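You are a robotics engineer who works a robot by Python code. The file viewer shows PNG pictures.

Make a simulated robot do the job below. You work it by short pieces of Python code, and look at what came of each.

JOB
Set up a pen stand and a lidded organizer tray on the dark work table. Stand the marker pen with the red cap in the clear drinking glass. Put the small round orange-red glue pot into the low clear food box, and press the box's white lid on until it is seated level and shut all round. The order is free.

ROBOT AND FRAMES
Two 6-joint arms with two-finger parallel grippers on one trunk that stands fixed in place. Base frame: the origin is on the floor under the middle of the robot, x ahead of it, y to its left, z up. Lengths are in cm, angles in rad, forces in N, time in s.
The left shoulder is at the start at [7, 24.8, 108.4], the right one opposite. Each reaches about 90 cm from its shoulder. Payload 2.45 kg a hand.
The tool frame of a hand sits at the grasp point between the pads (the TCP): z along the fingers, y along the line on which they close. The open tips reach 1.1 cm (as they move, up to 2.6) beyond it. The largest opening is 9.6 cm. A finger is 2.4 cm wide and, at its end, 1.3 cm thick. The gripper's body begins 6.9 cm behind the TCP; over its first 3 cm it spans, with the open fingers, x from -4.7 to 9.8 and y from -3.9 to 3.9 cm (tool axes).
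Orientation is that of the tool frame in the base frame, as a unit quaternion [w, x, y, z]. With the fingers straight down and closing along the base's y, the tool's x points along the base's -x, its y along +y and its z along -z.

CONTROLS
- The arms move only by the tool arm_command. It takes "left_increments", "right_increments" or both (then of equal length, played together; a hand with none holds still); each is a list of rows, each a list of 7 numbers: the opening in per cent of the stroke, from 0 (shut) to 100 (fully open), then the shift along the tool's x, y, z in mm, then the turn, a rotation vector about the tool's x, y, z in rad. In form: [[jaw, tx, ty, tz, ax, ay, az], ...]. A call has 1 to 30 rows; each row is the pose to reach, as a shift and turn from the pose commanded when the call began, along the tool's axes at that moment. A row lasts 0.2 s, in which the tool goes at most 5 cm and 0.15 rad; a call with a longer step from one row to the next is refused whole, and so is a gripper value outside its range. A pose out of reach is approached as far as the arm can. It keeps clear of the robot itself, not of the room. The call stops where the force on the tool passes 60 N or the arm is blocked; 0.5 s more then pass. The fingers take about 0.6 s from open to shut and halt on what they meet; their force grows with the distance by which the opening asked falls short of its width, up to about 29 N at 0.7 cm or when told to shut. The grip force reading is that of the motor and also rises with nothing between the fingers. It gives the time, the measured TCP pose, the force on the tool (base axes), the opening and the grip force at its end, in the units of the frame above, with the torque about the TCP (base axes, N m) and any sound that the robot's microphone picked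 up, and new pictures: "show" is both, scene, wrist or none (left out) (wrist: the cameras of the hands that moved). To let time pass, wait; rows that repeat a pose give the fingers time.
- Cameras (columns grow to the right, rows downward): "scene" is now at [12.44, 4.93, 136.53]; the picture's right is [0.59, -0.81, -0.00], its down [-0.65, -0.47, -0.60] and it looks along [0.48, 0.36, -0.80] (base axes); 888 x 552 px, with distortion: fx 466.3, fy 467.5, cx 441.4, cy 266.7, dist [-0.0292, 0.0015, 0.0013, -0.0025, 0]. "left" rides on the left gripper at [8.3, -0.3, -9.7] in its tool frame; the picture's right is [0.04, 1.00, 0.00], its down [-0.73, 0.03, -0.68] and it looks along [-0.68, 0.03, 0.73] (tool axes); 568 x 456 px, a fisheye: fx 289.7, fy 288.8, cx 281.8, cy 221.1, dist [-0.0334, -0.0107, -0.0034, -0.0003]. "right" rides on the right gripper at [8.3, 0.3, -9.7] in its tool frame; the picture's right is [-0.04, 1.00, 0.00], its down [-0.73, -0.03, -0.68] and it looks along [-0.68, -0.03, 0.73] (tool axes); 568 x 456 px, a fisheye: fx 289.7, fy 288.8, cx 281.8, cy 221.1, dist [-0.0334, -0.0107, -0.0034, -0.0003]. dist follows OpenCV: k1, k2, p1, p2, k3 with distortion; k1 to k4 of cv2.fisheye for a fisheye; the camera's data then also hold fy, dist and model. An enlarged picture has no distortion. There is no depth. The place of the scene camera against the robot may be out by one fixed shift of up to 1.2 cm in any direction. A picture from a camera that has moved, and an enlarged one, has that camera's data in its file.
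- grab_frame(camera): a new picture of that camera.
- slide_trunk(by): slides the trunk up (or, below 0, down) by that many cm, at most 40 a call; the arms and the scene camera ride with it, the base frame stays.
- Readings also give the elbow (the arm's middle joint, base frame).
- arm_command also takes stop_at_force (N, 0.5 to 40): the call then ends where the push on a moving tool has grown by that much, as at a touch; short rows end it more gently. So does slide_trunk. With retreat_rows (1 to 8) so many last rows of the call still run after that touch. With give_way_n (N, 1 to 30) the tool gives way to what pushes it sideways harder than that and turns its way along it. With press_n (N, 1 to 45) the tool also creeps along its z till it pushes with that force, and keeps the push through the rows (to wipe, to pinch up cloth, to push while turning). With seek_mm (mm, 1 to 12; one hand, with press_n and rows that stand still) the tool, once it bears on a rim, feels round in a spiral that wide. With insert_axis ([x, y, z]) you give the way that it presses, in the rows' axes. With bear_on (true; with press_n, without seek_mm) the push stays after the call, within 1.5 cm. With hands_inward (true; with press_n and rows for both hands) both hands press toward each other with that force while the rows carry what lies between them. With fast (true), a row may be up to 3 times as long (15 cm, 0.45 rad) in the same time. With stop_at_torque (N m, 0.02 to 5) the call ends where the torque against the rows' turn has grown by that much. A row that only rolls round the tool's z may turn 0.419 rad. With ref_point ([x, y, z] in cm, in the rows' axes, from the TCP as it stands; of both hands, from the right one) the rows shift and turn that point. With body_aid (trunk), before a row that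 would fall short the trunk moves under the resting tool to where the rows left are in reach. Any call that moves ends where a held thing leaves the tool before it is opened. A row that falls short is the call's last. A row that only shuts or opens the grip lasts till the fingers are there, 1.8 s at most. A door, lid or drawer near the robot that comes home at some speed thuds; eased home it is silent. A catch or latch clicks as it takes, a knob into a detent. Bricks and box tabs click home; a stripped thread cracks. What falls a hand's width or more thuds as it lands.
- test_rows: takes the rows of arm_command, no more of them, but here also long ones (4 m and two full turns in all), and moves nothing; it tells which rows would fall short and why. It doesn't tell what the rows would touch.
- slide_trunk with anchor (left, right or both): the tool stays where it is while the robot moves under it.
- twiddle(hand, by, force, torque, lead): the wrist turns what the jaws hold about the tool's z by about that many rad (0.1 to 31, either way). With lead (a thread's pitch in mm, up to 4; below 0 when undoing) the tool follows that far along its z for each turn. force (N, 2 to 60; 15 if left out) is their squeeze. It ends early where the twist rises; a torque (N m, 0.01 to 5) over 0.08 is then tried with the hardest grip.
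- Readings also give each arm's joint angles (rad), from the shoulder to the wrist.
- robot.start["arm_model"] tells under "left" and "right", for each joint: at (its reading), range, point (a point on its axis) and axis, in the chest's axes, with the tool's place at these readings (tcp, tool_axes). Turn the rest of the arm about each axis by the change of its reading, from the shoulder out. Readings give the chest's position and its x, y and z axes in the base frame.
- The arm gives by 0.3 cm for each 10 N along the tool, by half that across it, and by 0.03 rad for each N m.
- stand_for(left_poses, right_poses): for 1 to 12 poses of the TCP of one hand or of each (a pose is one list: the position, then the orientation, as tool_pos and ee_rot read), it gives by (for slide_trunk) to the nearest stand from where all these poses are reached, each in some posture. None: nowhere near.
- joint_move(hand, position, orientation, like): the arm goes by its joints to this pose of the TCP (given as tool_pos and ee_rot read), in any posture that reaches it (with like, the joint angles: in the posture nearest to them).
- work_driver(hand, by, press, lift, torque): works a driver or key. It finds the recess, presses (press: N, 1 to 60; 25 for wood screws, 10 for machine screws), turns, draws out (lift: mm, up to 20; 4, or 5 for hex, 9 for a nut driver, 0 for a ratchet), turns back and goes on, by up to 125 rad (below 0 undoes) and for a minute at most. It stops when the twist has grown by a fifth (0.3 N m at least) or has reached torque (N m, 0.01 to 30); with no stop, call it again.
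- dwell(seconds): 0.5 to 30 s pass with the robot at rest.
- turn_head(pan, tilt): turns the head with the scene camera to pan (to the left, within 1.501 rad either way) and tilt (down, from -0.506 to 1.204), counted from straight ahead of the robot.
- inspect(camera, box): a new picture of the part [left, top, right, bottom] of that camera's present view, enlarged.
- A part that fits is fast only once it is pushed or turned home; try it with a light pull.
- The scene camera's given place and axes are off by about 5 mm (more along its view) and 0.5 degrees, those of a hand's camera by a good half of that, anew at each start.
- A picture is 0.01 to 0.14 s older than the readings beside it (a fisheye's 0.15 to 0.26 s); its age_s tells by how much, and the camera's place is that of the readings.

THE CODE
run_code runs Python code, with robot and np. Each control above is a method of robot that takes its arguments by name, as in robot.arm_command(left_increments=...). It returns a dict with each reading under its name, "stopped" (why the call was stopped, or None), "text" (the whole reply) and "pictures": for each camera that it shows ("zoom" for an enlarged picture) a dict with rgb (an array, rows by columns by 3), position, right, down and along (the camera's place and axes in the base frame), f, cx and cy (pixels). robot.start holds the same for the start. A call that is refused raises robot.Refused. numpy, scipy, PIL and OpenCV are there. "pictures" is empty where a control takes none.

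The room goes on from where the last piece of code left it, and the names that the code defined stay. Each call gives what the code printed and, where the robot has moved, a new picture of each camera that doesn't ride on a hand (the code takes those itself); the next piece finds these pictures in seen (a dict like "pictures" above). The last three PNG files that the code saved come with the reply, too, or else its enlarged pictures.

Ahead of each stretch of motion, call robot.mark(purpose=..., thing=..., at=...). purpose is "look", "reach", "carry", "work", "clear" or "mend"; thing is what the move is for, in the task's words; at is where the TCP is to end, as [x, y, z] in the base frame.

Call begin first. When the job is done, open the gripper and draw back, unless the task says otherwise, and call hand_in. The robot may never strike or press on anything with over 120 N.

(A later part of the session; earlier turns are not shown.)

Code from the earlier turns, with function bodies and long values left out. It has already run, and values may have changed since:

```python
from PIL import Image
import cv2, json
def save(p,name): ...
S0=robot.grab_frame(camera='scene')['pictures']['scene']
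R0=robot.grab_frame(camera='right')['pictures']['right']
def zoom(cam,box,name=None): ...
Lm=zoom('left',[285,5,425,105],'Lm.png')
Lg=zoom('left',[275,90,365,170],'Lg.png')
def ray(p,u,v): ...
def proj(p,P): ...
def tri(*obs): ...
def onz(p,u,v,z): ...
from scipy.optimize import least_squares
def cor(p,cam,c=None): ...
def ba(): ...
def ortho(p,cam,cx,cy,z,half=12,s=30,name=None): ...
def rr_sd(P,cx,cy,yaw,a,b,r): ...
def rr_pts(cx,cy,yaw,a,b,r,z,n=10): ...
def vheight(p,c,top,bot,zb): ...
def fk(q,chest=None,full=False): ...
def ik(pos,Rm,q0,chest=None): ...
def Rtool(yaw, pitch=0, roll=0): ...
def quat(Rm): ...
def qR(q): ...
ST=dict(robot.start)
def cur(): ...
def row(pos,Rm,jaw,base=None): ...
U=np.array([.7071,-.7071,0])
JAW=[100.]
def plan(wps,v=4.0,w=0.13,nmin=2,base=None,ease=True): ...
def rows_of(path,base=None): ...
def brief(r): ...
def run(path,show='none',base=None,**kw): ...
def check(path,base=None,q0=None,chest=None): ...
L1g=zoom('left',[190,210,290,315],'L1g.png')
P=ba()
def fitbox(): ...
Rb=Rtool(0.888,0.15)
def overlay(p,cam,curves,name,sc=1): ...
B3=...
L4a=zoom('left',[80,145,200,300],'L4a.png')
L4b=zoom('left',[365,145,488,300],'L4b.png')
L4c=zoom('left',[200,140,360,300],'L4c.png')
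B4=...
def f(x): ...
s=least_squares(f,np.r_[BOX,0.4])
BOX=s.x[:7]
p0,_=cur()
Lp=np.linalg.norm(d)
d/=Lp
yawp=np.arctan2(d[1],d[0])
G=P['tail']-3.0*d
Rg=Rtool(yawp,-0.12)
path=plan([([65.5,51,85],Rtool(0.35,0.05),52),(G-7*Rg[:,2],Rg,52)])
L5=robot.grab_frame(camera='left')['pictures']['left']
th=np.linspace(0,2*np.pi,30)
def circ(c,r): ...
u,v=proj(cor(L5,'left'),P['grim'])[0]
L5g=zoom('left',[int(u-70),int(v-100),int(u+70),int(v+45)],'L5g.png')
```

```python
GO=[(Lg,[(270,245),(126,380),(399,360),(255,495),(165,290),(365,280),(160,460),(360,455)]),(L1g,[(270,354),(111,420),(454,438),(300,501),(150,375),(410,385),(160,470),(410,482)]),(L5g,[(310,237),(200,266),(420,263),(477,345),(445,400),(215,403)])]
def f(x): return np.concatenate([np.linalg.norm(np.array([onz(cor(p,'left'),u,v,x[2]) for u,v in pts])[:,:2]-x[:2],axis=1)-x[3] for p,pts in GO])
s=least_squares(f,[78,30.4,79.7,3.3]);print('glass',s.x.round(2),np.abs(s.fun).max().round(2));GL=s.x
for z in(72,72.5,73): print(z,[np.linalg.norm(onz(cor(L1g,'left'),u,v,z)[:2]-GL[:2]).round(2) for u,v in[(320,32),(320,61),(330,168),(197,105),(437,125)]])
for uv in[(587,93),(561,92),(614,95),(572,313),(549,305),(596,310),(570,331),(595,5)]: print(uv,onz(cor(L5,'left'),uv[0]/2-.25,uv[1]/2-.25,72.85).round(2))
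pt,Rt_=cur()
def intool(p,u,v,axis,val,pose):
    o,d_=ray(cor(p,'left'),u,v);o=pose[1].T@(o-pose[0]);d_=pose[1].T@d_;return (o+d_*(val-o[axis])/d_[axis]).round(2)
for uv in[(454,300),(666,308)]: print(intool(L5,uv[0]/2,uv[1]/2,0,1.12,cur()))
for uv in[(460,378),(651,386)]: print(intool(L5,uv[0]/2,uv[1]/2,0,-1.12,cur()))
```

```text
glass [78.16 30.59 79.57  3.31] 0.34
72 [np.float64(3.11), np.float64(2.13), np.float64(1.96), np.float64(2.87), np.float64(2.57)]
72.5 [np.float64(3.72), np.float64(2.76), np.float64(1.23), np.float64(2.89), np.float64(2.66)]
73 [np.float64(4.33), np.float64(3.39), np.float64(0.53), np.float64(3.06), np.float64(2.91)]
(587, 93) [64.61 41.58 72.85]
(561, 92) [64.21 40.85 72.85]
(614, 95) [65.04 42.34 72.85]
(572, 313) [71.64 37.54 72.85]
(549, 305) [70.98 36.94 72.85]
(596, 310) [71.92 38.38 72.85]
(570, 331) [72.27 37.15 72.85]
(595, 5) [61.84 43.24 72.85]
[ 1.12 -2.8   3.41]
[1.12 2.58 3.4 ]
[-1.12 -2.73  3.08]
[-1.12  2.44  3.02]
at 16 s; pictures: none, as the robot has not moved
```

```python
yawp=-0.52;Rg=Rtool(yawp,-0.12);G=np.array([69.95,38.6,74.95])
path=plan([(G,Rg,42)],v=2.5)
r=run(path)
p0,_=cur();print(p0)
if abs(p0[2]-G[2])<0.2 and abs(r['left_force'][2])<3:
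    r=run([(*cur(),6),(*cur(),6)],show='wrist');L6=r['pictures']['left'];save(L6,'L6.png')
S6=zoom('scene',[420,125,580,225],'S6.png')
```

```text
{'stopped': None, 'time': 18.0, 'left_tool_pos': [69.97, 38.72, 74.84], 'left_ee_rot': [-0.058, 0.256, 0.965, 0.018], 'left_force': [0.3, -0.1, -0.1], 'left_wrist_torque': [-0.01, -0.01, -0.01], 'left_finger_gap': 4.07, 'left_grasp_force': 0.0, 'left_joint angles': [1.686, 0.199, 0.0, 0.667, -0.115, -1.105, -0.656], 'left_elbow': [44.02, 32.37, 109.68], "left joints allow a turn about the tool's z of": [2.269, -3.665], 'chest position': [0.64, 0.06, 108.33]}
  > left joints allow a turn about the tool's z of: [2.269, -3.665]
[69.97 38.72 74.84]
{'stopped': None, 'time': 19.0, 'left_tool_pos': [69.96, 38.75, 74.8], 'left_ee_rot': [-0.058, 0.26, 0.964, 0.017], 'left_force': [-0.1, 0.4, -0.5], 'left_mean force': [-0.13, 0.03, 0.26], 'left_wrist_torque': [-0.03, 0.0, 0.04], 'left_finger_gap': 1.67, 'left_grasp_force': 26.2, 'left_joint angles': [1.684, 0.199, 0.0, 0.665, -0.115, -1.105, -0.667], 'left_elbow': [43.99, 32.27, 109.55], "left joints allow a turn about the tool's z of": [2.269, -3.665], 'chest position': [0.65, 0.07, 108.33]}
  > left joints allow a turn about the tool's z of: [2.269, -3.665]
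at 19 s; pictures: scene, L6.png, S6.png
```

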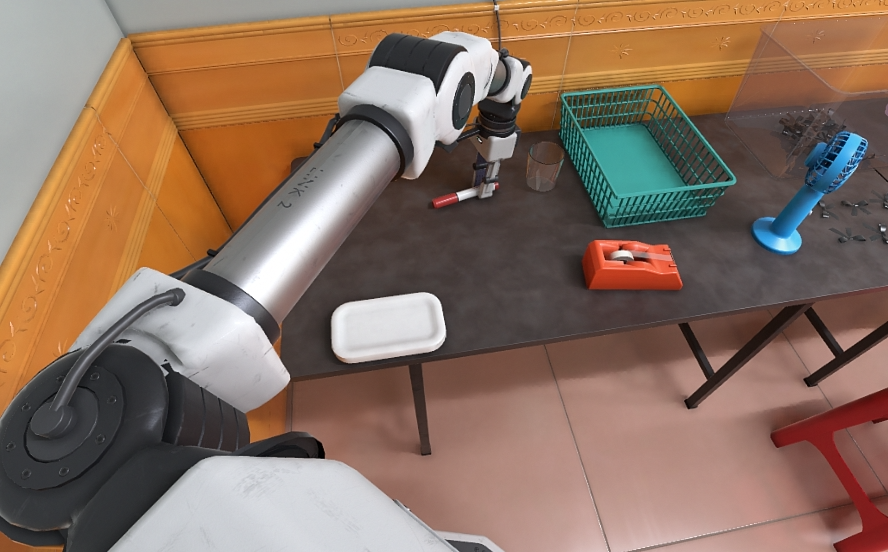

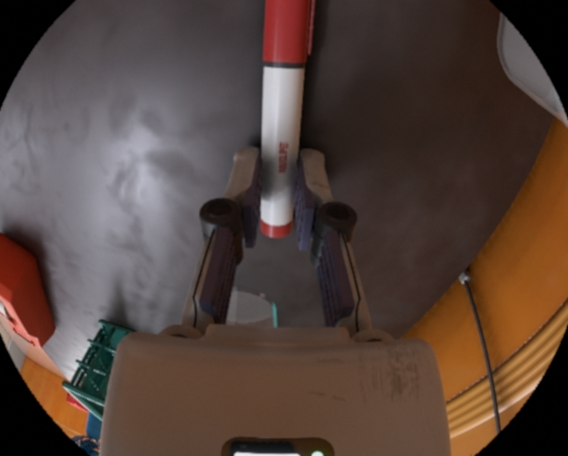

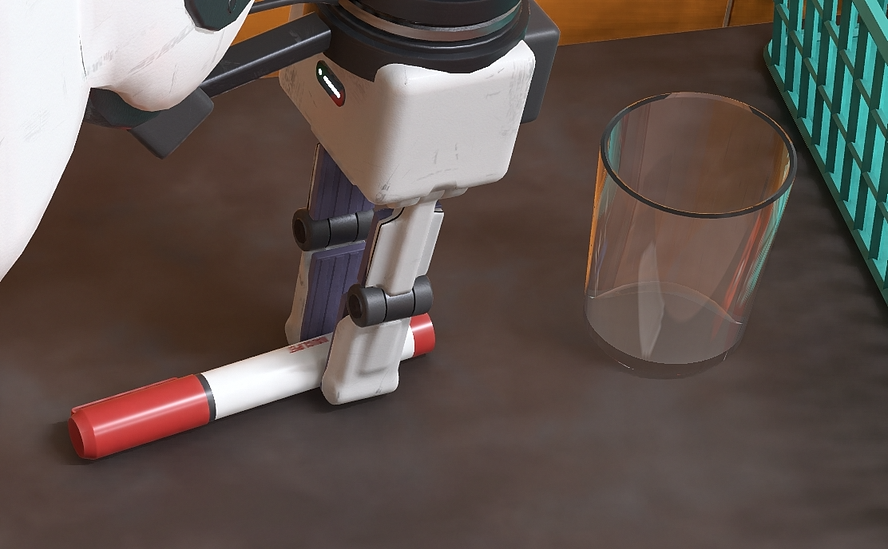

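```python
p0,R0_=cur()
capT=R0_.T@(np.array([60.45,43.95,72.95])-p0);capT[1]=0;print(capT)
GC=np.array([78.1,30.55])
hd=-0.55;dd=np.array([np.cos(hd),np.sin(hd),0])
Ri=Rtool(hd,1.10)
capA=np.r_[GC,82.2]-0.8*dd
A=capA-Ri@capT;print(A)
path=plan([(p0+[0,-0.2,3.5],Rtool(yawp,-0.08),6),([70.3,37.3,87],Rtool(hd,0.35),6),([71.3,35.2,92.3],Rtool(hd,0.8),6),(A,Ri,6)],v=3,w=0.085)
print(len(path),robot.test_rows(left_increments=rows_of(path))['text'])
check(path)
for a in path:
    c=a[0]+a[1]@capT;print(c.round(1),np.linalg.norm(c[:2]-GC).round(1))
```

```text
[10.53287636  0.          3.1424194 ]
[79.10352756 29.93473202 93.01236619]
18 every row is in reach
[70.  38.7 75.5] [ 1.68  0.2   0.    0.64 -0.11 -1.12 -0.67] 0.0
[70.  38.6 77.5] [ 1.75  0.2   0.    0.72 -0.11 -1.09 -0.67] 0.0
[70.  38.4 79.7] [ 1.84  0.22  0.    0.85 -0.09 -1.   -0.69] 0.0
[70.  38.2 81.7] [ 1.92  0.24  0.    0.97 -0.06 -0.9  -0.73] 0.0
[70.1 38.  83.3] [ 1.99  0.27  0.    1.06 -0.01 -0.82 -0.78] 0.0
[70.1 37.7 84.9] [ 2.05  0.29  0.    1.14  0.04 -0.74 -0.84] 0.0
[70.2 37.5 86.2] [ 2.1   0.31  0.    1.21  0.11 -0.66 -0.91] 0.0
[70.3 37.2 87.4] [ 2.14  0.33  0.    1.28  0.19 -0.59 -1.  ] 0.0
[70.4 36.9 88.7] [ 2.18  0.36  0.    1.33  0.29 -0.53 -1.11] 0.0
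[70.6 36.6 89.8] [ 2.21  0.38  0.    1.38  0.42 -0.48 -1.25] 0.0
[70.7 36.3 90.9] [ 2.24  0.4   0.    1.43  0.59 -0.44 -1.42] 0.0
[70.9 35.9 91.7] [ 2.25  0.42  0.    1.46  0.79 -0.42 -1.62] 0.0
[71.2 35.3 92.2] [ 2.26  0.43  0.    1.5   1.02 -0.41 -1.86] 0.0
[72.  34.5 92.5] [ 2.24  0.43  0.    1.51  1.26 -0.44 -2.08] 0.0
[73.9 33.2 92.8] [ 2.2   0.4   0.    1.47  1.45 -0.5  -2.22] 0.0
[76.5 31.6 93. ] [ 2.14  0.35  0.    1.4   1.6  -0.57 -2.3 ] 0.0
[78.4 30.4 93. ] [ 2.09  0.32  0.    1.33  1.68 -0.61 -2.32] 0.0
[79.1 29.9 93. ] [ 2.07  0.31  0.    1.31  1.7  -0.62 -2.33] 0.0
[60.6 44.1 73.6] 22.2
[60.6 44.  75.3] 22.0
[60.8 43.7 76.9] 21.8
[61.1 43.4 77.9] 21.3
[61.5 43.1 78.8] 20.8
[61.9 42.7 79.5] 20.2
[62.4 42.2 80.1] 19.5
[63.  41.7 80.6] 18.8
[63.6 41.1 81.2] 18.0
[64.2 40.5 81.7] 17.1
[65.  39.8 82.2] 16.0
[65.8 39.  82.5] 14.9
[66.8 38.1 82.6] 13.6
[68.2 36.8 82.5] 11.7
[70.8 35.1 82.4] 8.6
[74.1 33.  82.3] 4.7
[76.6 31.5 82.2] 1.8
[77.4 31.  82.2] 0.8
at 19 s; pictures: scene
```

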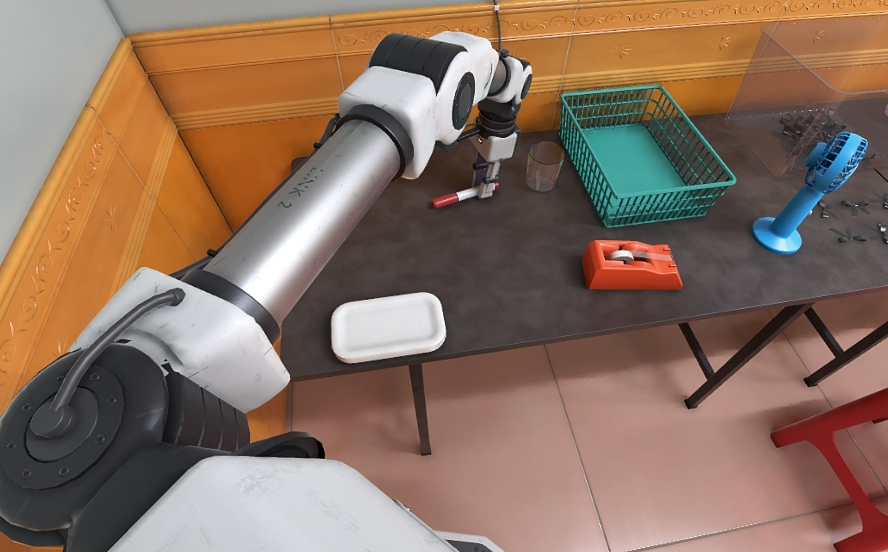

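```python
capA=np.r_[GC,82.2]+0.2*dd
A=capA-Ri@capT
path=plan([(p0+[0.1,-0.2,3.5],Rtool(yawp,-0.06),6),([71.8,36.8,87.5],Rtool(hd,0.37),6),([75.8,33,92.6],Rtool(hd,0.8),6),(A,Ri,6)],v=3,w=0.09)
t=robot.test_rows(left_increments=rows_of(path))['text'];print(len(path),t)
assert t.startswith('every')
robot.mark(purpose='carry',thing='marker pen into the drinking glass',at=list(np.r_[GC,73.0]-1.2*dd-Ri@capT))
r=run(path,show='wrist');L7=r['pictures']['left'];save(L7,'L7.png')
S7=zoom('scene',[470,70,630,205]);p1,R1=cur()
overlay(S7,'scene',[[p1+R1@capT,p1],circ(np.r_[GC,79.65],3.3)],'S7.png')
```

```text
17 every row is in reach
{'stopped': 'stopped in row 8 (left hand): the held thing left the tool; the commanded pose is now the measured one', 'time': 21.1, 'left_tool_pos': [71.74, 36.85, 87.28], 'left_ee_rot': [0.173, 0.263, 0.948, -0.05], 'left_force': [0.0, 0.3, 0.6], 'left_wrist_torque': [0.01, 0.01, 0.01], 'left_finger_gap': 0.65, 'left_grasp_force': 0.0, 'left_joint angles': [2.115, 0.312, 0.0, 1.218, 0.182, -0.634, -0.967], 'left_elbow': [38.9, 36.21, 123.96], "left joints allow a turn about the tool's z of": [1.92, -3.84], 'chest position': [0.64, 0.1, 108.33]}
  > left joints allow a turn about the tool's z of: [1.92, -3.84]
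  > stopped in row 8 (left hand): the held thing left the tool; the commanded pose is now the measured one
at 21 s; pictures: scene, L7.png, S7.png
```

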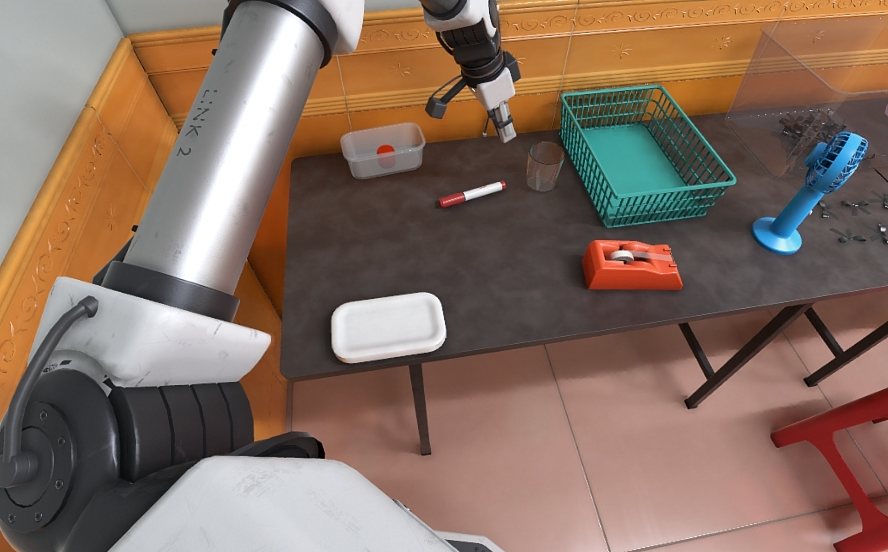

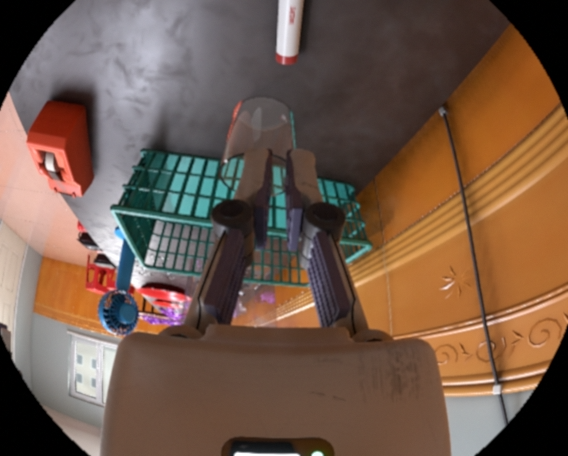

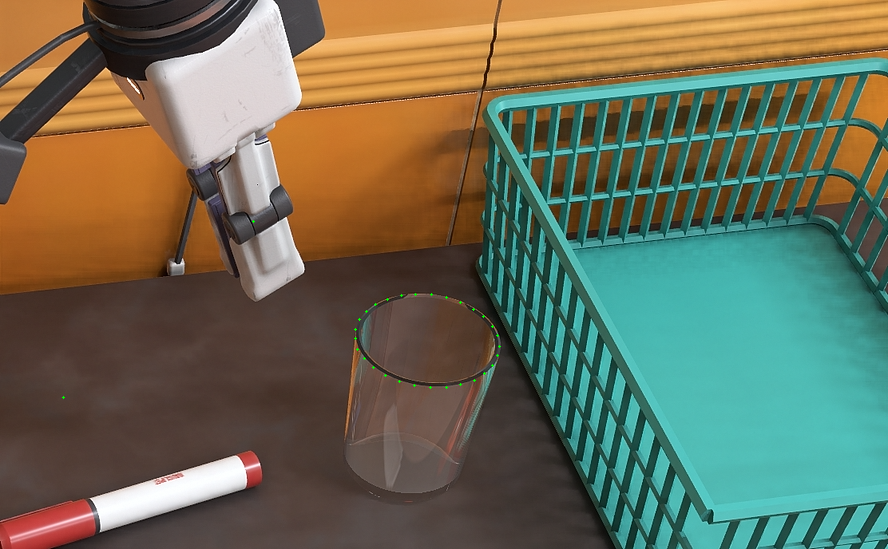

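```python
print(r['text'])
S7b=zoom('scene',[475,95,535,150]);p1,R1=cur()
pts=[p1+R1@np.array([x,y,z]) for x in(-1.2,1.2) for y in(-0.33,-1.63) for z in(0,2.6)]
print(proj(cor(S7b,'scene'),pts).round(0))
im=S7b['rgb'].copy()
for u,v in proj(cor(S7b,'scene'),pts): cv2.circle(im,(int(u),int(v)),4,(0,255,0),-1)
Image.fromarray(im).save('S7b.png')
L7f=zoom('left',[225,130,335,260],'L7f.png')
S7p=zoom('scene',[425,165,525,222],'S7p.png')
```

```text
time: 21.1
left_tool_pos: [71.74, 36.85, 87.28]
left_ee_rot: [0.173, 0.263, 0.948, -0.05]
left_force: [0.0, 0.3, 0.6]
left_wrist_torque: [0.01, 0.01, 0.01]
left_finger_gap: 0.65
left_grasp_force: 0.0
left_joint angles: [2.115, 0.312, 0.0, 1.218, 0.182, -0.634, -0.967]
left_elbow: [38.9, 36.21, 123.96]
right_tool_pos: [68.05, -24.76, 100.92]
right_ee_rot: [-0.001, 0.0, 1.0, 0.0]
right_force: [-0.8, 1.3, -0.4]
right_wrist_torque: [0.0, -0.01, 0.04]
right_finger_gap: 9.62
right_grasp_force: 0.1
right_joint angles: [2.285, 0.0, 0.0, 1.094, 0.0, -1.187, 0.0]
right_elbow: [37.68, -24.8, 130.43]
left joints allow a turn about the tool's z of: [1.92, -3.84]
trunk travel left (down, up): [-56.9, 27.1]
chest position: [0.64, 0.1, 108.33]
chest axes: [[1.0, 0.0, -0.005], [0.0, 1.0, -0.0008], [0.005, 0.0008, 1.0]]
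head pan, tilt: [0.63, 0.922]
stopped in row 8 (left hand): the held thing left the tool; the commanded pose is now the measured one
[[497. 257.]
 [529. 361.]
 [533. 299.]
 [564. 403.]
 [376. 331.]
 [411. 433.]
 [411. 374.]
 [445. 476.]]
at 21 s; pictures: S7b.png, L7f.png, S7p.png
```

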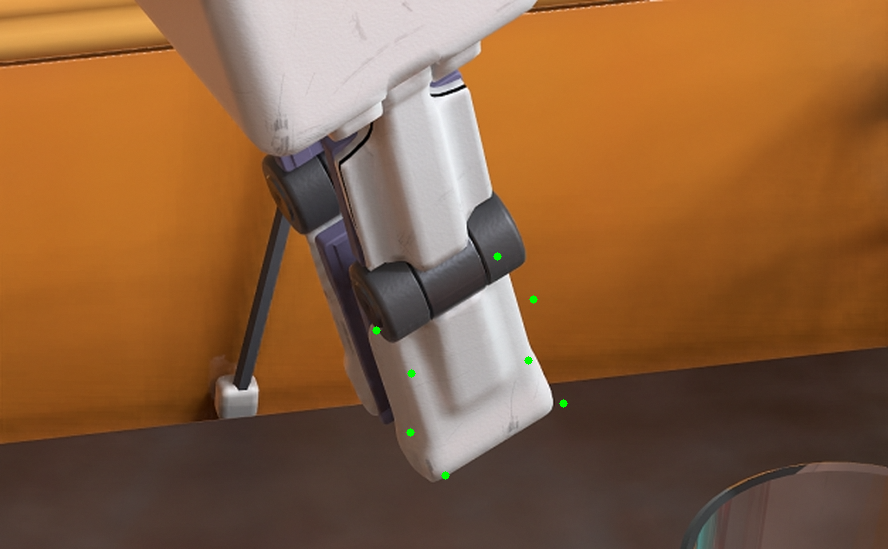

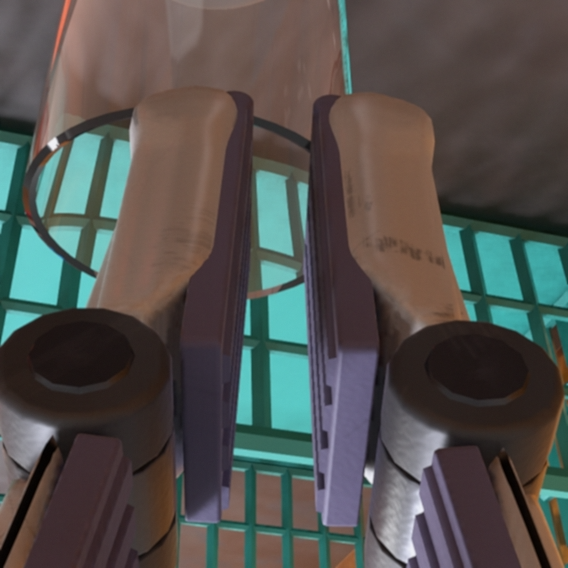

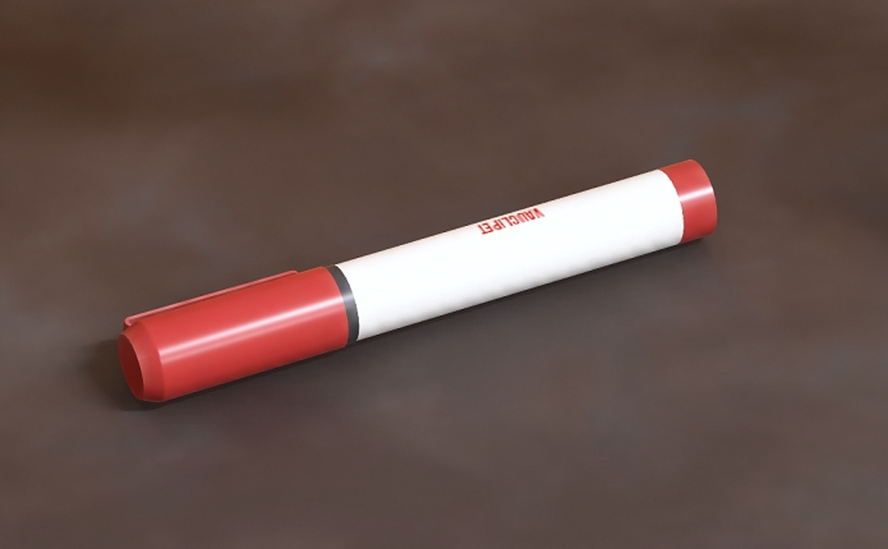

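```python
def ortho2(p,cam,c,yaw,z,hx,hy,s=40):
    q=cor(p,cam);a=np.arange(-hx,hx,1/s);b=np.arange(hy,-hy,-1/s)
    A_,B_=np.meshgrid(a,b);cs,sn=np.cos(yaw),np.sin(yaw)
    X=c[0]+A_*cs-B_*sn;Y=c[1]+A_*sn+B_*cs
    uv=proj(q,np.stack([X.ravel(),Y.ravel(),np.full(X.size,z)],1)).reshape(*X.shape,2).astype(np.float32)
    return cv2.remap(p['rgb'],uv[...,0],uv[...,1],cv2.INTER_CUBIC),a,b
def edges(prof,b):
    lo=np.median(np.r_[prof[:15],prof[-15:]]);g=np.gradient(cv2.GaussianBlur(prof.astype(np.float32)[:,None],(1,7),0)[:,0])
    return b[np.argmax(g)],b[np.argmin(g)]
for z in(72.2,72.6,73.0):
    for nm,p in(('Lm',Lm),('L5',L5),('L6',L6)):
        im,a,b=ortho2(p,'left',[66.5,40.5],-0.52,z,8,2,100)
        e=edges(im[:,700:800,1].mean(1),b)
        im2,a,b=ortho2(p,'left',[66.5,40.5],-0.52,z+0.86,8,2,100)
        pr=im2[190:210,:,1].mean(0);e2=edges(pr,a)
        print(z,nm,np.round(e,2),round(e[0]-e[1],3),np.round(e2,2),round(e2[1]-e2[0],2))
print(tri((cor(S7p,'scene'),704,197),(cor(L7,'left'),286,61)))
for z in(72.6,72.9):
  print([onz(cor(S7p,'scene'),u,v,z).round(2) for u,v in[(131,367),(343,304),(702,197)]],[onz(cor(L7,'left'),u,v,z).round(2) for u,v in[(286,61),(291,2)]])
```

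```text
72.2 Lm [ 1.02 -0.86] 1.88 [-1.92  5.95] 7.87
72.2 L5 [ 0.91 -0.87] 1.78 [-2.13  5.82] 7.95
72.2 L6 [ 0.99 -0.81] 1.8 [-2.14  5.88] 8.02
72.6 Lm [ 0.85 -1.01] 1.86 [-1.88  5.92] 7.8
72.6 L5 [ 0.87 -0.87] 1.74 [-2.14  5.65] 7.79
72.6 L6 [ 0.96 -0.78] 1.74 [-2.18  5.58] 7.76
73.0 Lm [ 0.68 -1.16] 1.84 [-1.84  5.87] 7.71
73.0 L5 [ 0.84 -0.87] 1.71 [-2.14  5.48] 7.62
73.0 L6 [ 0.93 -0.76] 1.69 [-2.21  5.28] 7.49
(array([73.18, 35.95, 72.37]), [0.07, 0.07])
[array([61.47, 43.07, 72.6 ]), array([65.67, 40.45, 72.6 ]), array([73.03, 35.86, 72.6 ])] [array([72.99, 36.05, 72.6 ]), array([68.28, 39.  , 72.6 ])]
[array([61.24, 42.9 , 72.9 ]), array([65.42, 40.29, 72.9 ]), array([72.74, 35.72, 72.9 ])] [array([72.83, 36.14, 72.9 ]), array([68.19, 39.05, 72.9 ])]
at 21 s; pictures: none, as the robot has not moved
```

```python
yawp=-0.558;Rg=Rtool(yawp,0);G=np.array([69.62,38.15,74.3])
robot.mark(purpose='mend',thing='marker pen',at=list(G))
JAW[0]=20
r=run(plan([(G+[0.3,-0.2,5.5],Rtool(yawp,0.05),42),(G+[0,0,1.1],Rg,42)],v=3),show='wrist');L8=r['pictures']['left'];save(L8,'L8.png')
p0,R0_=cur()
im,a,b=ortho2(L8,'left',p0,yawp,72.55,8,1.5,100)
for sl in(slice(400,500),slice(650,750),slice(950,1050)): print(np.round(edges(im[:,sl,1].mean(1),b),2))
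```

```text
{'stopped': None, 'time': 23.6, 'left_tool_pos': [69.67, 38.04, 75.37], 'left_ee_rot': [0.0, 0.276, 0.961, 0.001], 'left_force': [-0.2, -0.2, 0.2], 'left_wrist_torque': [-0.02, 0.0, 0.04], 'left_finger_gap': 3.97, 'left_grasp_force': 0.0, 'left_joint angles': [1.792, 0.223, 0.0, 0.894, -0.063, -0.888, -0.738], 'left_elbow': [43.43, 33.28, 113.21], "left joints allow a turn about the tool's z of": [2.269, -3.665], 'chest position': [0.64, 0.07, 108.33]}
  > left joints allow a turn about the tool's z of: [2.269, -3.665]
[ 0.89 -0.88]
[ 0.9  -0.85]
[ 0.91 -0.83]
at 24 s; pictures: scene, L8.png
```

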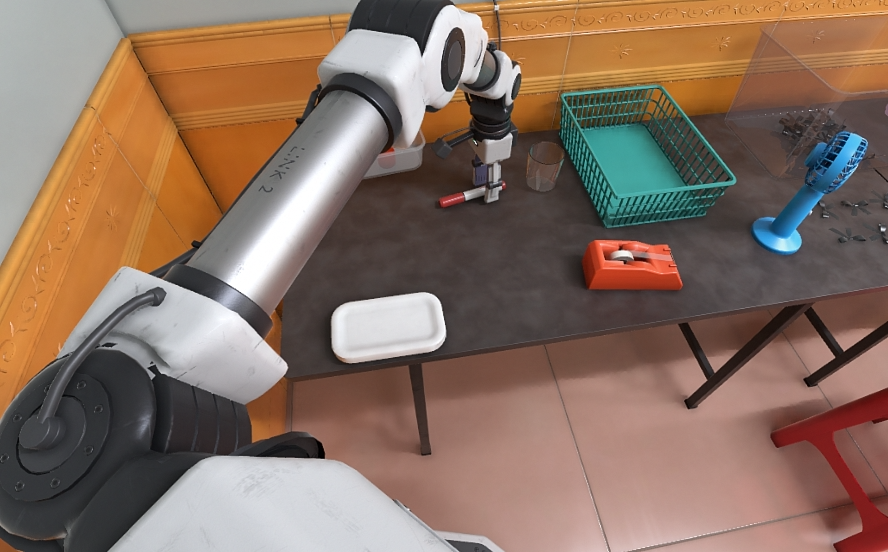

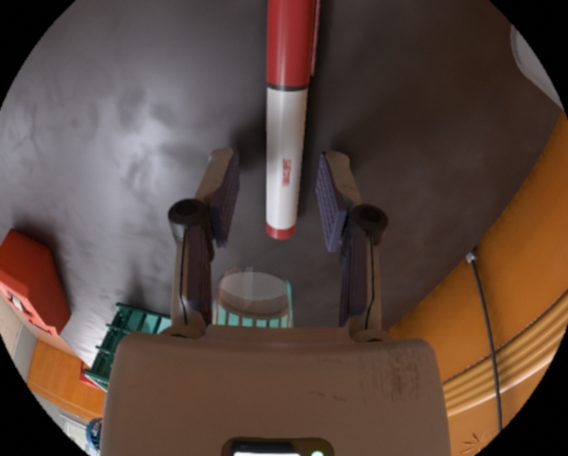

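```python
p0,R0_=cur()
r=run(plan([([p0[0]+0.05,p0[1]+0.08,73.7],R0_,34)],v=0.25,ease=False),stop_at_force=3)
```

```text
{'stopped': "stopped in row 5 (left hand): the force on the tool changed by as much as was asked; the commanded pose now lies on the row's line, as far along as the tool got", 'time': 25.1, 'left_tool_pos': [69.6, 38.07, 74.62], 'left_ee_rot': [-0.001, 0.275, 0.961, -0.001], 'left_force': [0.6, 1.0, 0.7], 'left_wrist_torque': [0.01, -0.01, 0.01], 'left_finger_gap': 3.56, 'left_grasp_force': 0.0, 'left_joint angles': [1.773, 0.222, 0.0, 0.874, -0.056, -0.89, -0.74], 'left_elbow': [43.48, 32.97, 112.76], "left joints allow a turn about the tool's z of": [2.269, -3.665], 'chest position': [0.62, 0.06, 108.33]}
  > left joints allow a turn about the tool's z of: [2.269, -3.665]
  > stopped in row 5 (left hand): the force on the tool changed by as much as was asked; the commanded pose now lies on the row's line, as far along as the tool got
at 25 s; pictures: scene
```

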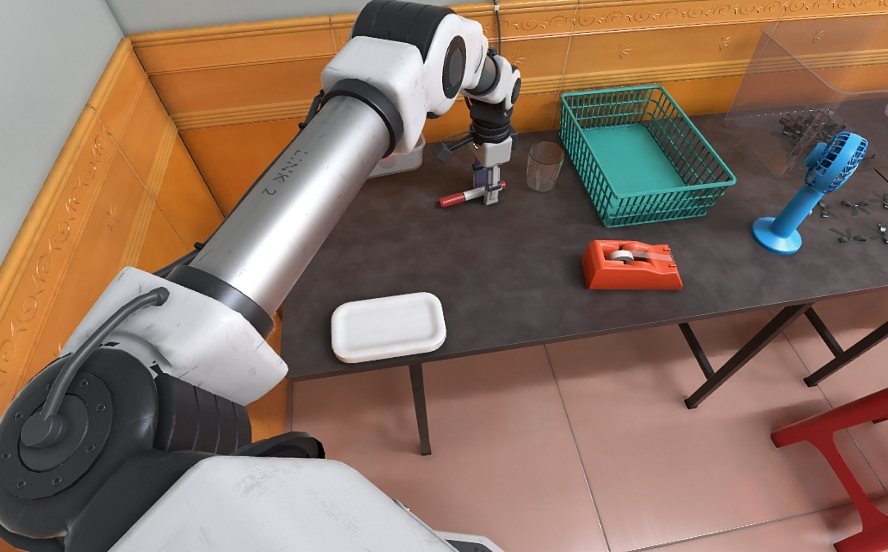

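```python
p0,R0_=cur()
r=run([(p0+[0,0,0.03],R0_,0)],show='wrist');L9=r['pictures']['left'];GP=cur()
r=run(plan([(GP[0]+[0,0,2.5],GP[1],0)],v=1.5),show='wrist');L10=r['pictures']['left']
Image.fromarray(np.hstack([cv2.resize(x['rgb'][0:300,170:400],None,fx=2,fy=2,interpolation=cv2.INTER_CUBIC) for x in(L9,L10)])).save('cmp.png')
S10=zoom('scene',[425,150,525,215],'S10.png')
```

```text
{'stopped': None, 'time': 25.9, 'left_tool_pos': [69.62, 38.08, 74.66], 'left_ee_rot': [-0.001, 0.275, 0.961, -0.001], 'left_force': [-0.1, 0.9, 0.9], 'left_wrist_torque': [-0.03, -0.04, 0.03], 'left_finger_gap': 1.64, 'left_grasp_force': 28.7, 'left_joint angles': [1.773, 0.223, 0.0, 0.874, -0.056, -0.892, -0.74], 'left_elbow': [43.48, 32.97, 112.76], "left joints allow a turn about the tool's z of": [2.269, -3.665], 'chest position': [0.63, 0.07, 108.33]}
  > left joints allow a turn about the tool's z of: [2.269, -3.665]
{'stopped': None, 'time': 27.2, 'left_tool_pos': [69.6, 38.23, 77.07], 'left_ee_rot': [-0.001, 0.275, 0.961, -0.001], 'left_force': [0.5, 0.1, -0.1], 'left_wrist_torque': [-0.04, -0.03, -0.01], 'left_finger_gap': 1.64, 'left_grasp_force': 28.7, 'left_joint angles': [1.829, 0.227, 0.0, 0.915, -0.072, -0.908, -0.733], 'left_elbow': [43.11, 33.24, 114.87], "left joints allow a turn about the tool's z of": [2.269, -3.665], 'chest position': [0.63, 0.07, 108.33]}
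  > left joints allow a turn about the tool's z of: [2.269, -3.665]
at 27 s; pictures: scene, cmp.png, S10.png
```

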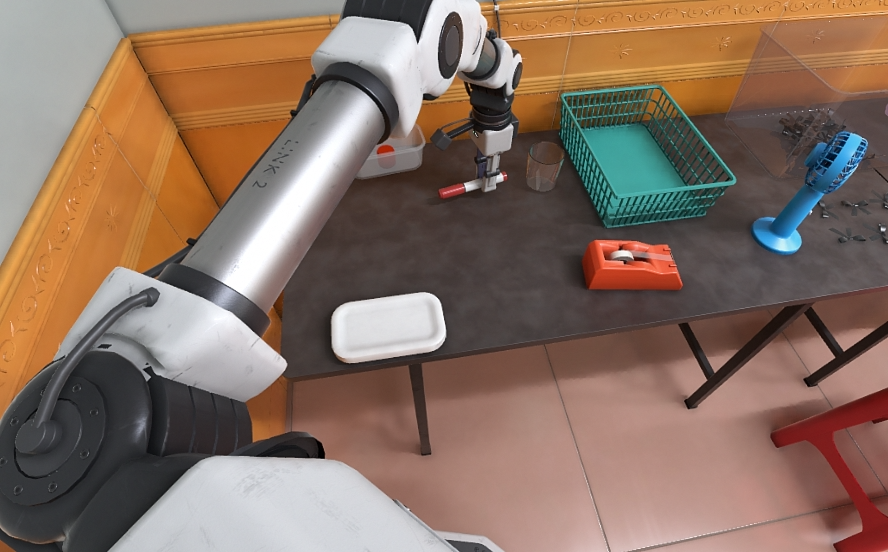

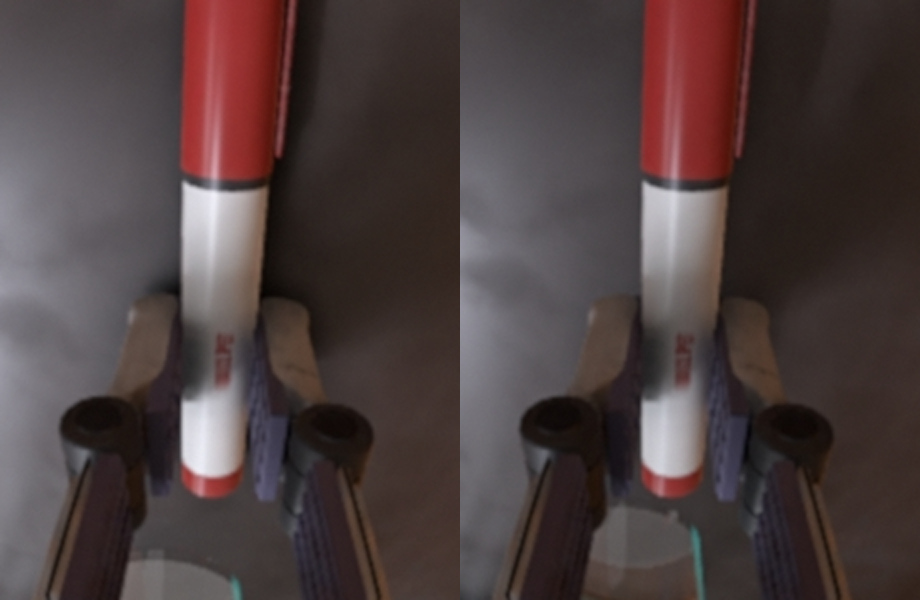

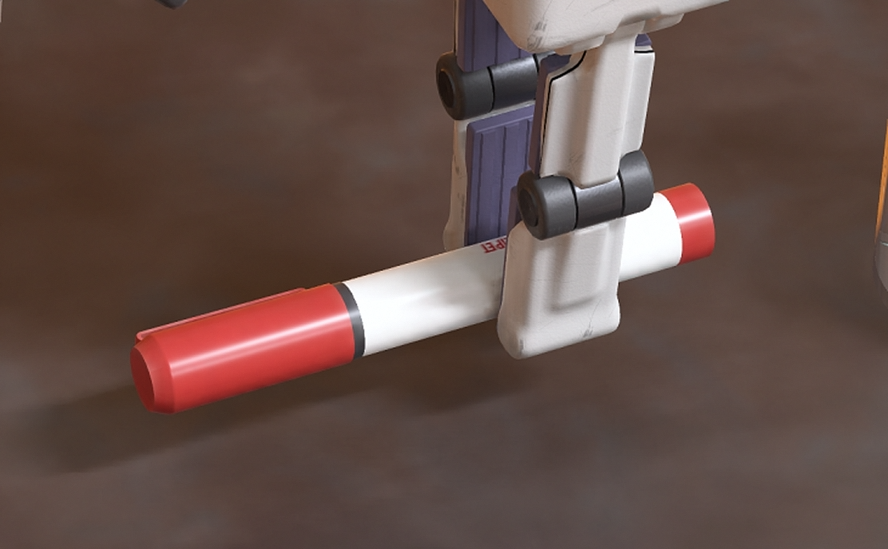

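```python
p0,R0_=cur()
capT=np.array([9.7,0,1.75]);hd=-0.57;dd=np.array([np.cos(hd),np.sin(hd),0]);Ri=Rtool(hd,1.22)
capA=np.r_[GC,82.2]+0.2*dd;A=capA-Ri@capT
path=plan([([71.4,36.6,85.5],Rtool(hd,0.36),0),([75.6,33,91],Rtool(hd,0.85),0),(A,Ri,0)],v=2.5,w=0.08)
t=robot.test_rows(left_increments=rows_of(path))['text'];print(len(path),t)
print([( (a[0]+a[1]@capT)[2].round(1),np.linalg.norm((a[0]+a[1]@capT)[:2]-GC).round(1)) for a in path])
assert t.startswith('every')
robot.mark(purpose='carry',thing='marker pen into the drinking glass',at=list(np.r_[GC,73.0]-1.2*dd-Ri@capT))
r=run(path,show='wrist');L11=r['pictures']['left'];save(L11,'L11.png')
S11=zoom('scene',[490,70,610,205]);p1,R1=cur()
overlay(S11,'scene',[circ(p1+R1@capT,0.9),circ(np.r_[GC,79.65],3.3)],'S11.png')
```

```text
18 every row is in reach
[(np.float64(75.7), np.float64(21.0)), (np.float64(76.6), np.float64(20.6)), (np.float64(77.9), np.float64(19.9)), (np.float64(79.0), np.float64(19.1)), (np.float64(79.9), np.float64(18.2)), (np.float64(80.6), np.float64(17.2)), (np.float64(81.1), np.float64(16.1)), (np.float64(81.6), np.float64(14.8)), (np.float64(82.0), np.float64(13.4)), (np.float64(82.3), np.float64(11.9)), (np.float64(82.5), np.float64(10.3)), (np.float64(82.6), np.float64(8.7)), (np.float64(82.5), np.float64(7.1)), (np.float64(82.4), np.float64(5.3)), (np.float64(82.4), np.float64(3.5)), (np.float64(82.3), np.float64(1.6)), (np.float64(82.2), np.float64(0.2)), (np.float64(82.2), np.float64(0.2))]
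{'stopped': None, 'time': 31.5, 'left_tool_pos': [79.57, 29.4, 92.1], 'left_ee_rot': [0.551, 0.233, 0.786, -0.159], 'left_force': [0.5, -0.3, -0.7], 'left_wrist_torque': [0.0, -0.01, -0.02], 'left_finger_gap': 1.64, 'left_grasp_force': 29.3, 'left_joint angles': [2.021, 0.312, 0.0, 1.306, 1.862, -0.756, -2.499], 'left_elbow': [40.54, 36.63, 121.25], "left joints allow a turn about the tool's z of": [0.524, -5.411], 'chest position': [0.62, 0.07, 108.33]}
  > left joints allow a turn about the tool's z of: [0.524, -5.411]
at 31 s; pictures: scene, L11.png, S11.png
```

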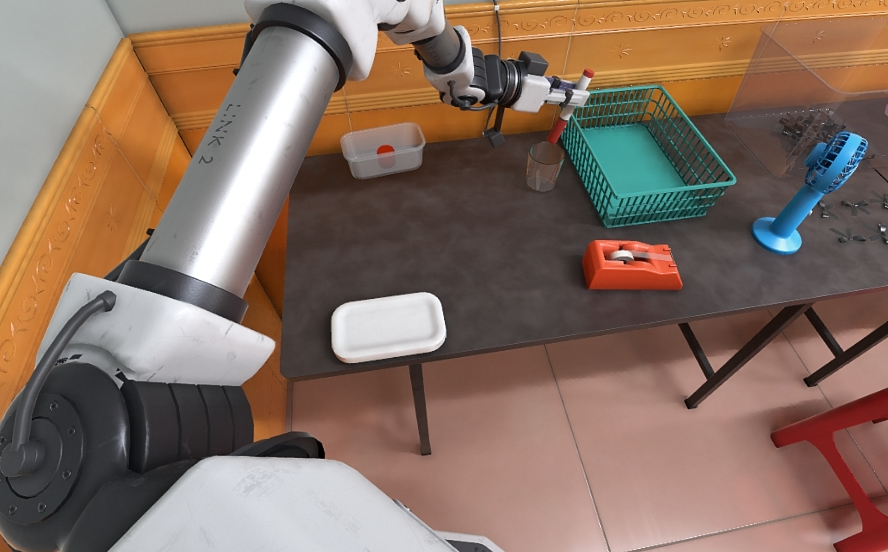

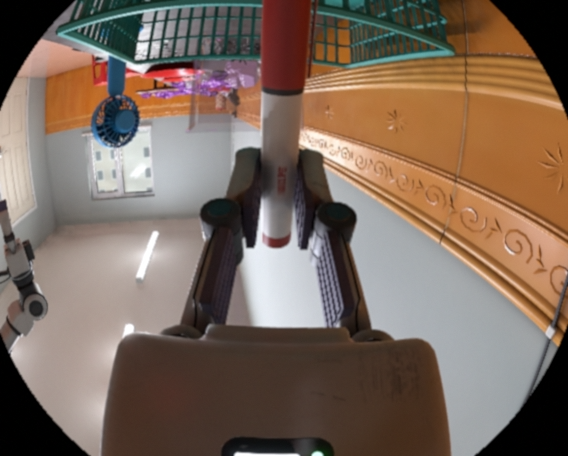

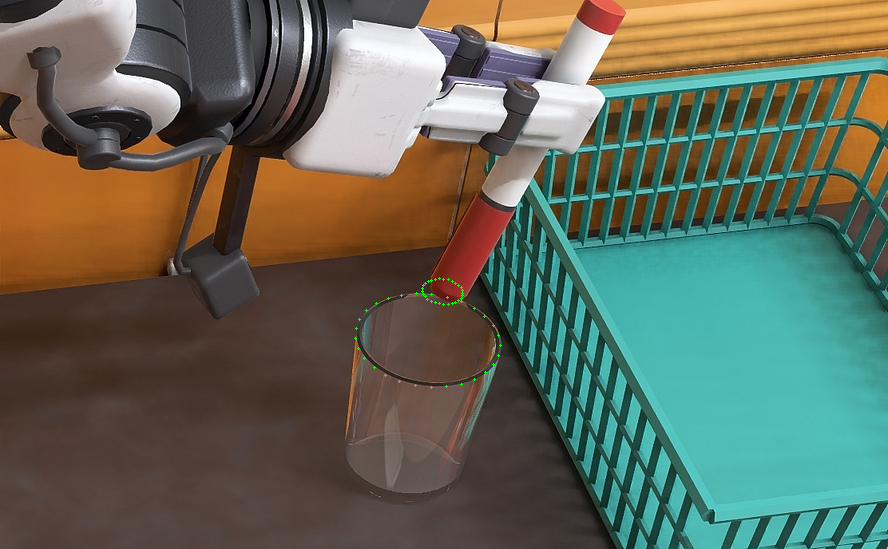

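```python
A1=np.r_[GC,74.3]-1.0*dd-Ri@capT;A2=np.r_[GC,72.5]-1.3*dd-Ri@capT
r=run(plan([(A1,Ri,0)],v=2))
r=run(plan([(A2,Ri,0)],v=0.25,ease=False),stop_at_force=2.5,show='wrist');L12=r['pictures']['left'];save(L12,'L12.png')
p1,R1=cur();print(p1+R1@capT)
S12=zoom('scene',[490,100,610,205],'S12.png')
```

```text
{'stopped': None, 'time': 33.1, 'left_tool_pos': [78.82, 30.12, 83.82], 'left_ee_rot': [0.548, 0.228, 0.789, -0.16], 'left_force': [-0.1, 0.7, -0.6], 'left_wrist_torque': [0.02, -0.01, 0.0], 'left_finger_gap': 1.64, 'left_grasp_force': 28.9, 'left_joint angles': [1.848, 0.312, 0.0, 1.237, 1.955, -0.831, -2.595], 'left_elbow': [42.11, 36.36, 115.26], "left joints allow a turn about the tool's z of": [0.349, -5.585], 'chest position': [0.64, 0.08, 108.33]}
  > left joints allow a turn about the tool's z of: [0.349, -5.585]
{'stopped': "stopped in row 7 (left hand): the force on the tool changed by as much as was asked; the commanded pose now lies on the row's line, as far along as the tool got", 'time': 35.3, 'left_tool_pos': [78.5, 30.46, 82.49], 'left_ee_rot': [0.552, 0.232, 0.784, -0.164], 'left_force': [-0.2, 0.0, 0.8], 'left_wrist_torque': [-0.01, -0.03, -0.01], 'left_finger_gap': 1.64, 'left_grasp_force': 28.9, 'left_joint angles': [1.812, 0.321, 0.0, 1.216, 1.953, -0.86, -2.608], 'left_elbow': [42.51, 36.86, 114.05], "left joints allow a turn about the tool's z of": [0.349, -5.585], 'chest position': [0.61, 0.07, 108.33]}
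  > left joints allow a turn about the tool's z of: [0.349, -5.585]
  > stopped in row 7 (left hand): the force on the tool changed by as much as was asked; the commanded pose now lies on the row's line, as far along as the tool got
[77.1362963  31.33407407 72.76740741]
at 35 s; pictures: scene, L12.png, S12.png
```

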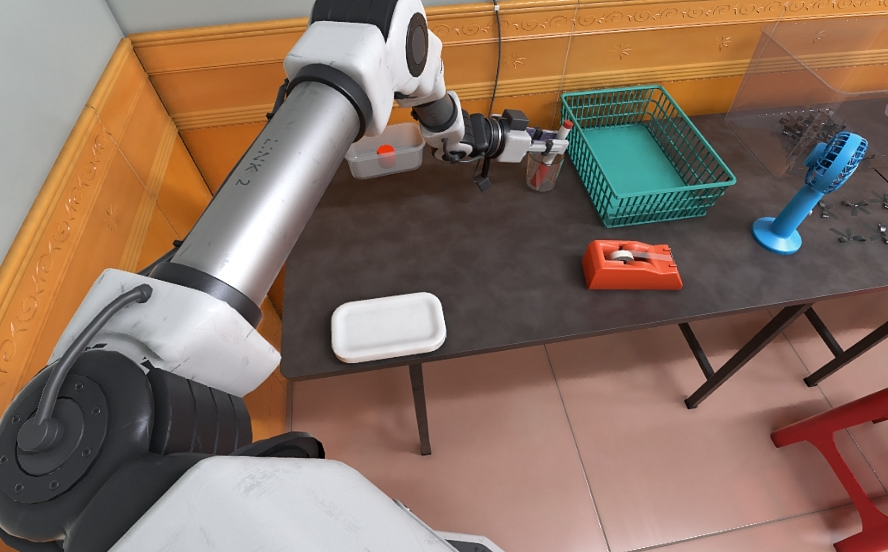

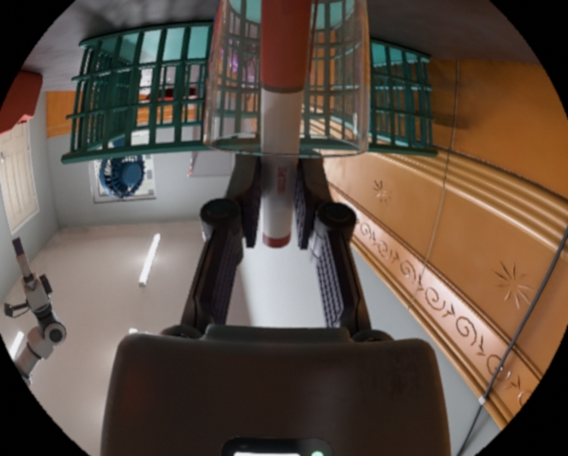

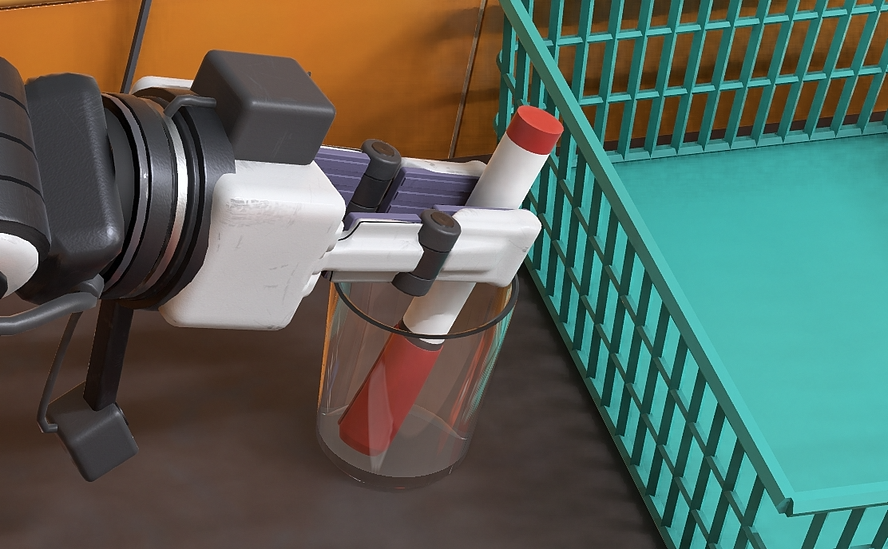

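```python
p0,R0_=cur()
robot.mark(purpose='clear',thing='marker pen',at=[60,33,90])
JAW[0]=42
path=[(p0,R0_,42)]+plan([(p0-7*R0_[:,2]+[0,0,1.5],R0_,44),([66,37,89],Rtool(-0.45,0.5),70),([58,33,90],Rtool(0.1,0.0),100)],v=3,w=0.1)
t=robot.test_rows(left_increments=rows_of(path))['text'];print(len(path),t);check(path)
assert t.startswith('every')
r=run(path)
S13=zoom('scene',[490,100,610,205],'S13.png')
```

```text
21 every row is in reach
[78.5 30.5 82.5] [ 1.8   0.32  0.    1.19  1.94 -0.86 -2.59] 0.0
[77.9 30.8 82.9] [ 1.82  0.33  0.    1.22  1.94 -0.86 -2.6 ] 0.0
[76.3 31.9 84.1] [ 1.88  0.37  0.    1.31  1.92 -0.87 -2.65] 0.0
[74.2 33.4 85.7] [ 1.95  0.43  0.    1.41  1.89 -0.86 -2.7 ] 0.0
[72.6 34.2 86.5] [ 2.01  0.47  0.    1.48  1.86 -0.82 -2.72] 0.0
[71.4 34.9 87.1] [ 2.08  0.49  0.    1.54  1.79 -0.7  -2.68] 0.0
[70.4 35.4 87.5] [ 2.14  0.5   0.    1.57  1.71 -0.58 -2.6 ] 0.0
[69.5 35.9 87.9] [ 2.19  0.5   0.    1.59  1.58 -0.47 -2.47] 0.0
[68.7 36.4 88.2] [ 2.23  0.5   0.    1.6   1.39 -0.37 -2.26] 0.0
[68.  36.7 88.5] [ 2.26  0.48  0.    1.61  1.1  -0.31 -1.95] 0.0
[67.2 36.9 88.7] [ 2.28  0.46  0.    1.6   0.72 -0.28 -1.55] 0.0
[66.3 37.  88.9] [ 2.3   0.43  0.    1.6   0.35 -0.31 -1.16] 0.0
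[65.3 37.  89.1] [ 2.31  0.41  0.    1.61  0.12 -0.34 -0.86] 0.0
[64.3 36.8 89.3] [ 2.33  0.39  0.    1.62 -0.03 -0.37 -0.62] 0.0
[63.3 36.5 89.5] [ 2.34  0.36  0.    1.63 -0.14 -0.42 -0.43] 0.0
[62.2 36.  89.6] [ 2.35  0.34  0.    1.64 -0.2  -0.48 -0.28] 0.0
[61.2 35.4 89.8] [ 2.36  0.31  0.    1.64 -0.24 -0.53 -0.15] 0.0
[60.1 34.7 89.9] [ 2.36  0.27  0.    1.64 -0.25 -0.6  -0.04] 0.0
[59.  33.9 90. ] [ 2.36  0.24  0.    1.64 -0.24 -0.66  0.05] 0.0
[58.3 33.2 90. ] [ 2.36  0.22  0.    1.64 -0.23 -0.7   0.1 ] 0.0
[58. 33. 90.] [ 2.36  0.21  0.    1.64 -0.23 -0.72  0.12] 0.0
{'stopped': None, 'time': 40.6, 'left_tool_pos': [57.99, 32.96, 89.88], 'left_ee_rot': [0.0, -0.052, 0.999, 0.0], 'left_force': [0.2, -1.2, -0.2], 'left_wrist_torque': [-0.01, 0.03, -0.02], 'left_finger_gap': 9.58, 'left_grasp_force': 0.1, 'left_joint angles': [2.37, 0.213, 0.0, 1.66, -0.236, -0.709, 0.133], 'left_elbow': [34.74, 32.85, 132.76], "left joints allow a turn about the tool's z of": [3.142, -2.793], 'chest position': [0.35, 0.11, 108.32]}
  > left joints allow a turn about the tool's z of: [3.142, -2.793]
at 41 s; pictures: scene, S13.png
```

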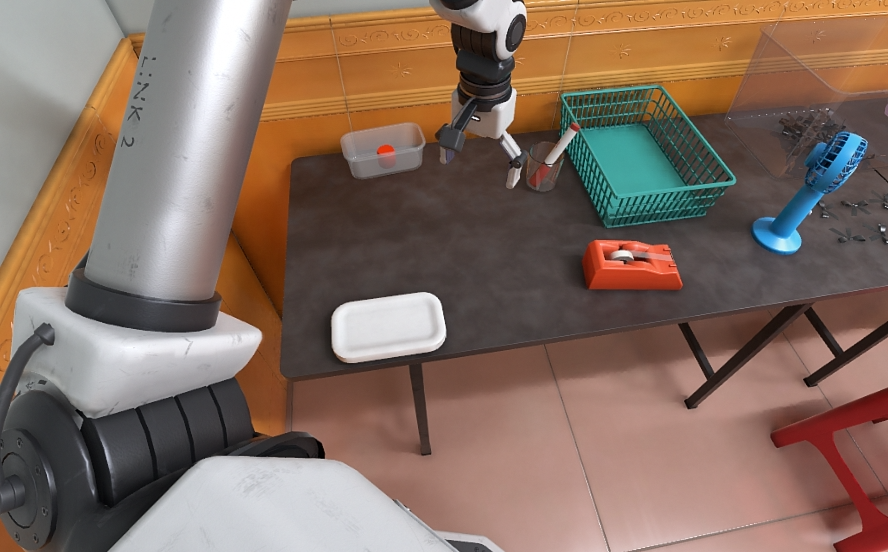

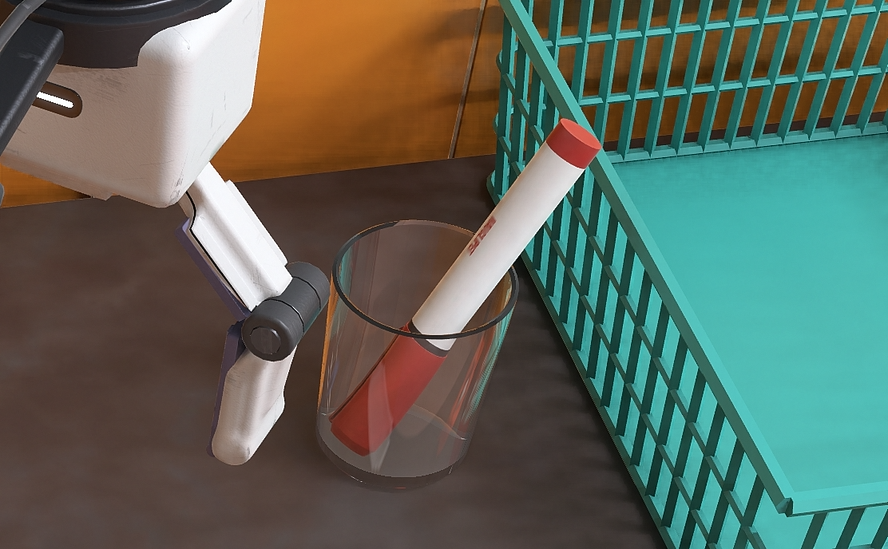

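```python
F1=zoom('left',[85,150,200,280],'F1.png');F2=zoom('left',[355,155,470,290],'F2.png');FP=cur()
S14=zoom('scene',[425,105,545,195],'S14.png')
```

```text
at 41 s; pictures: F1.png, F2.png, S14.png
```

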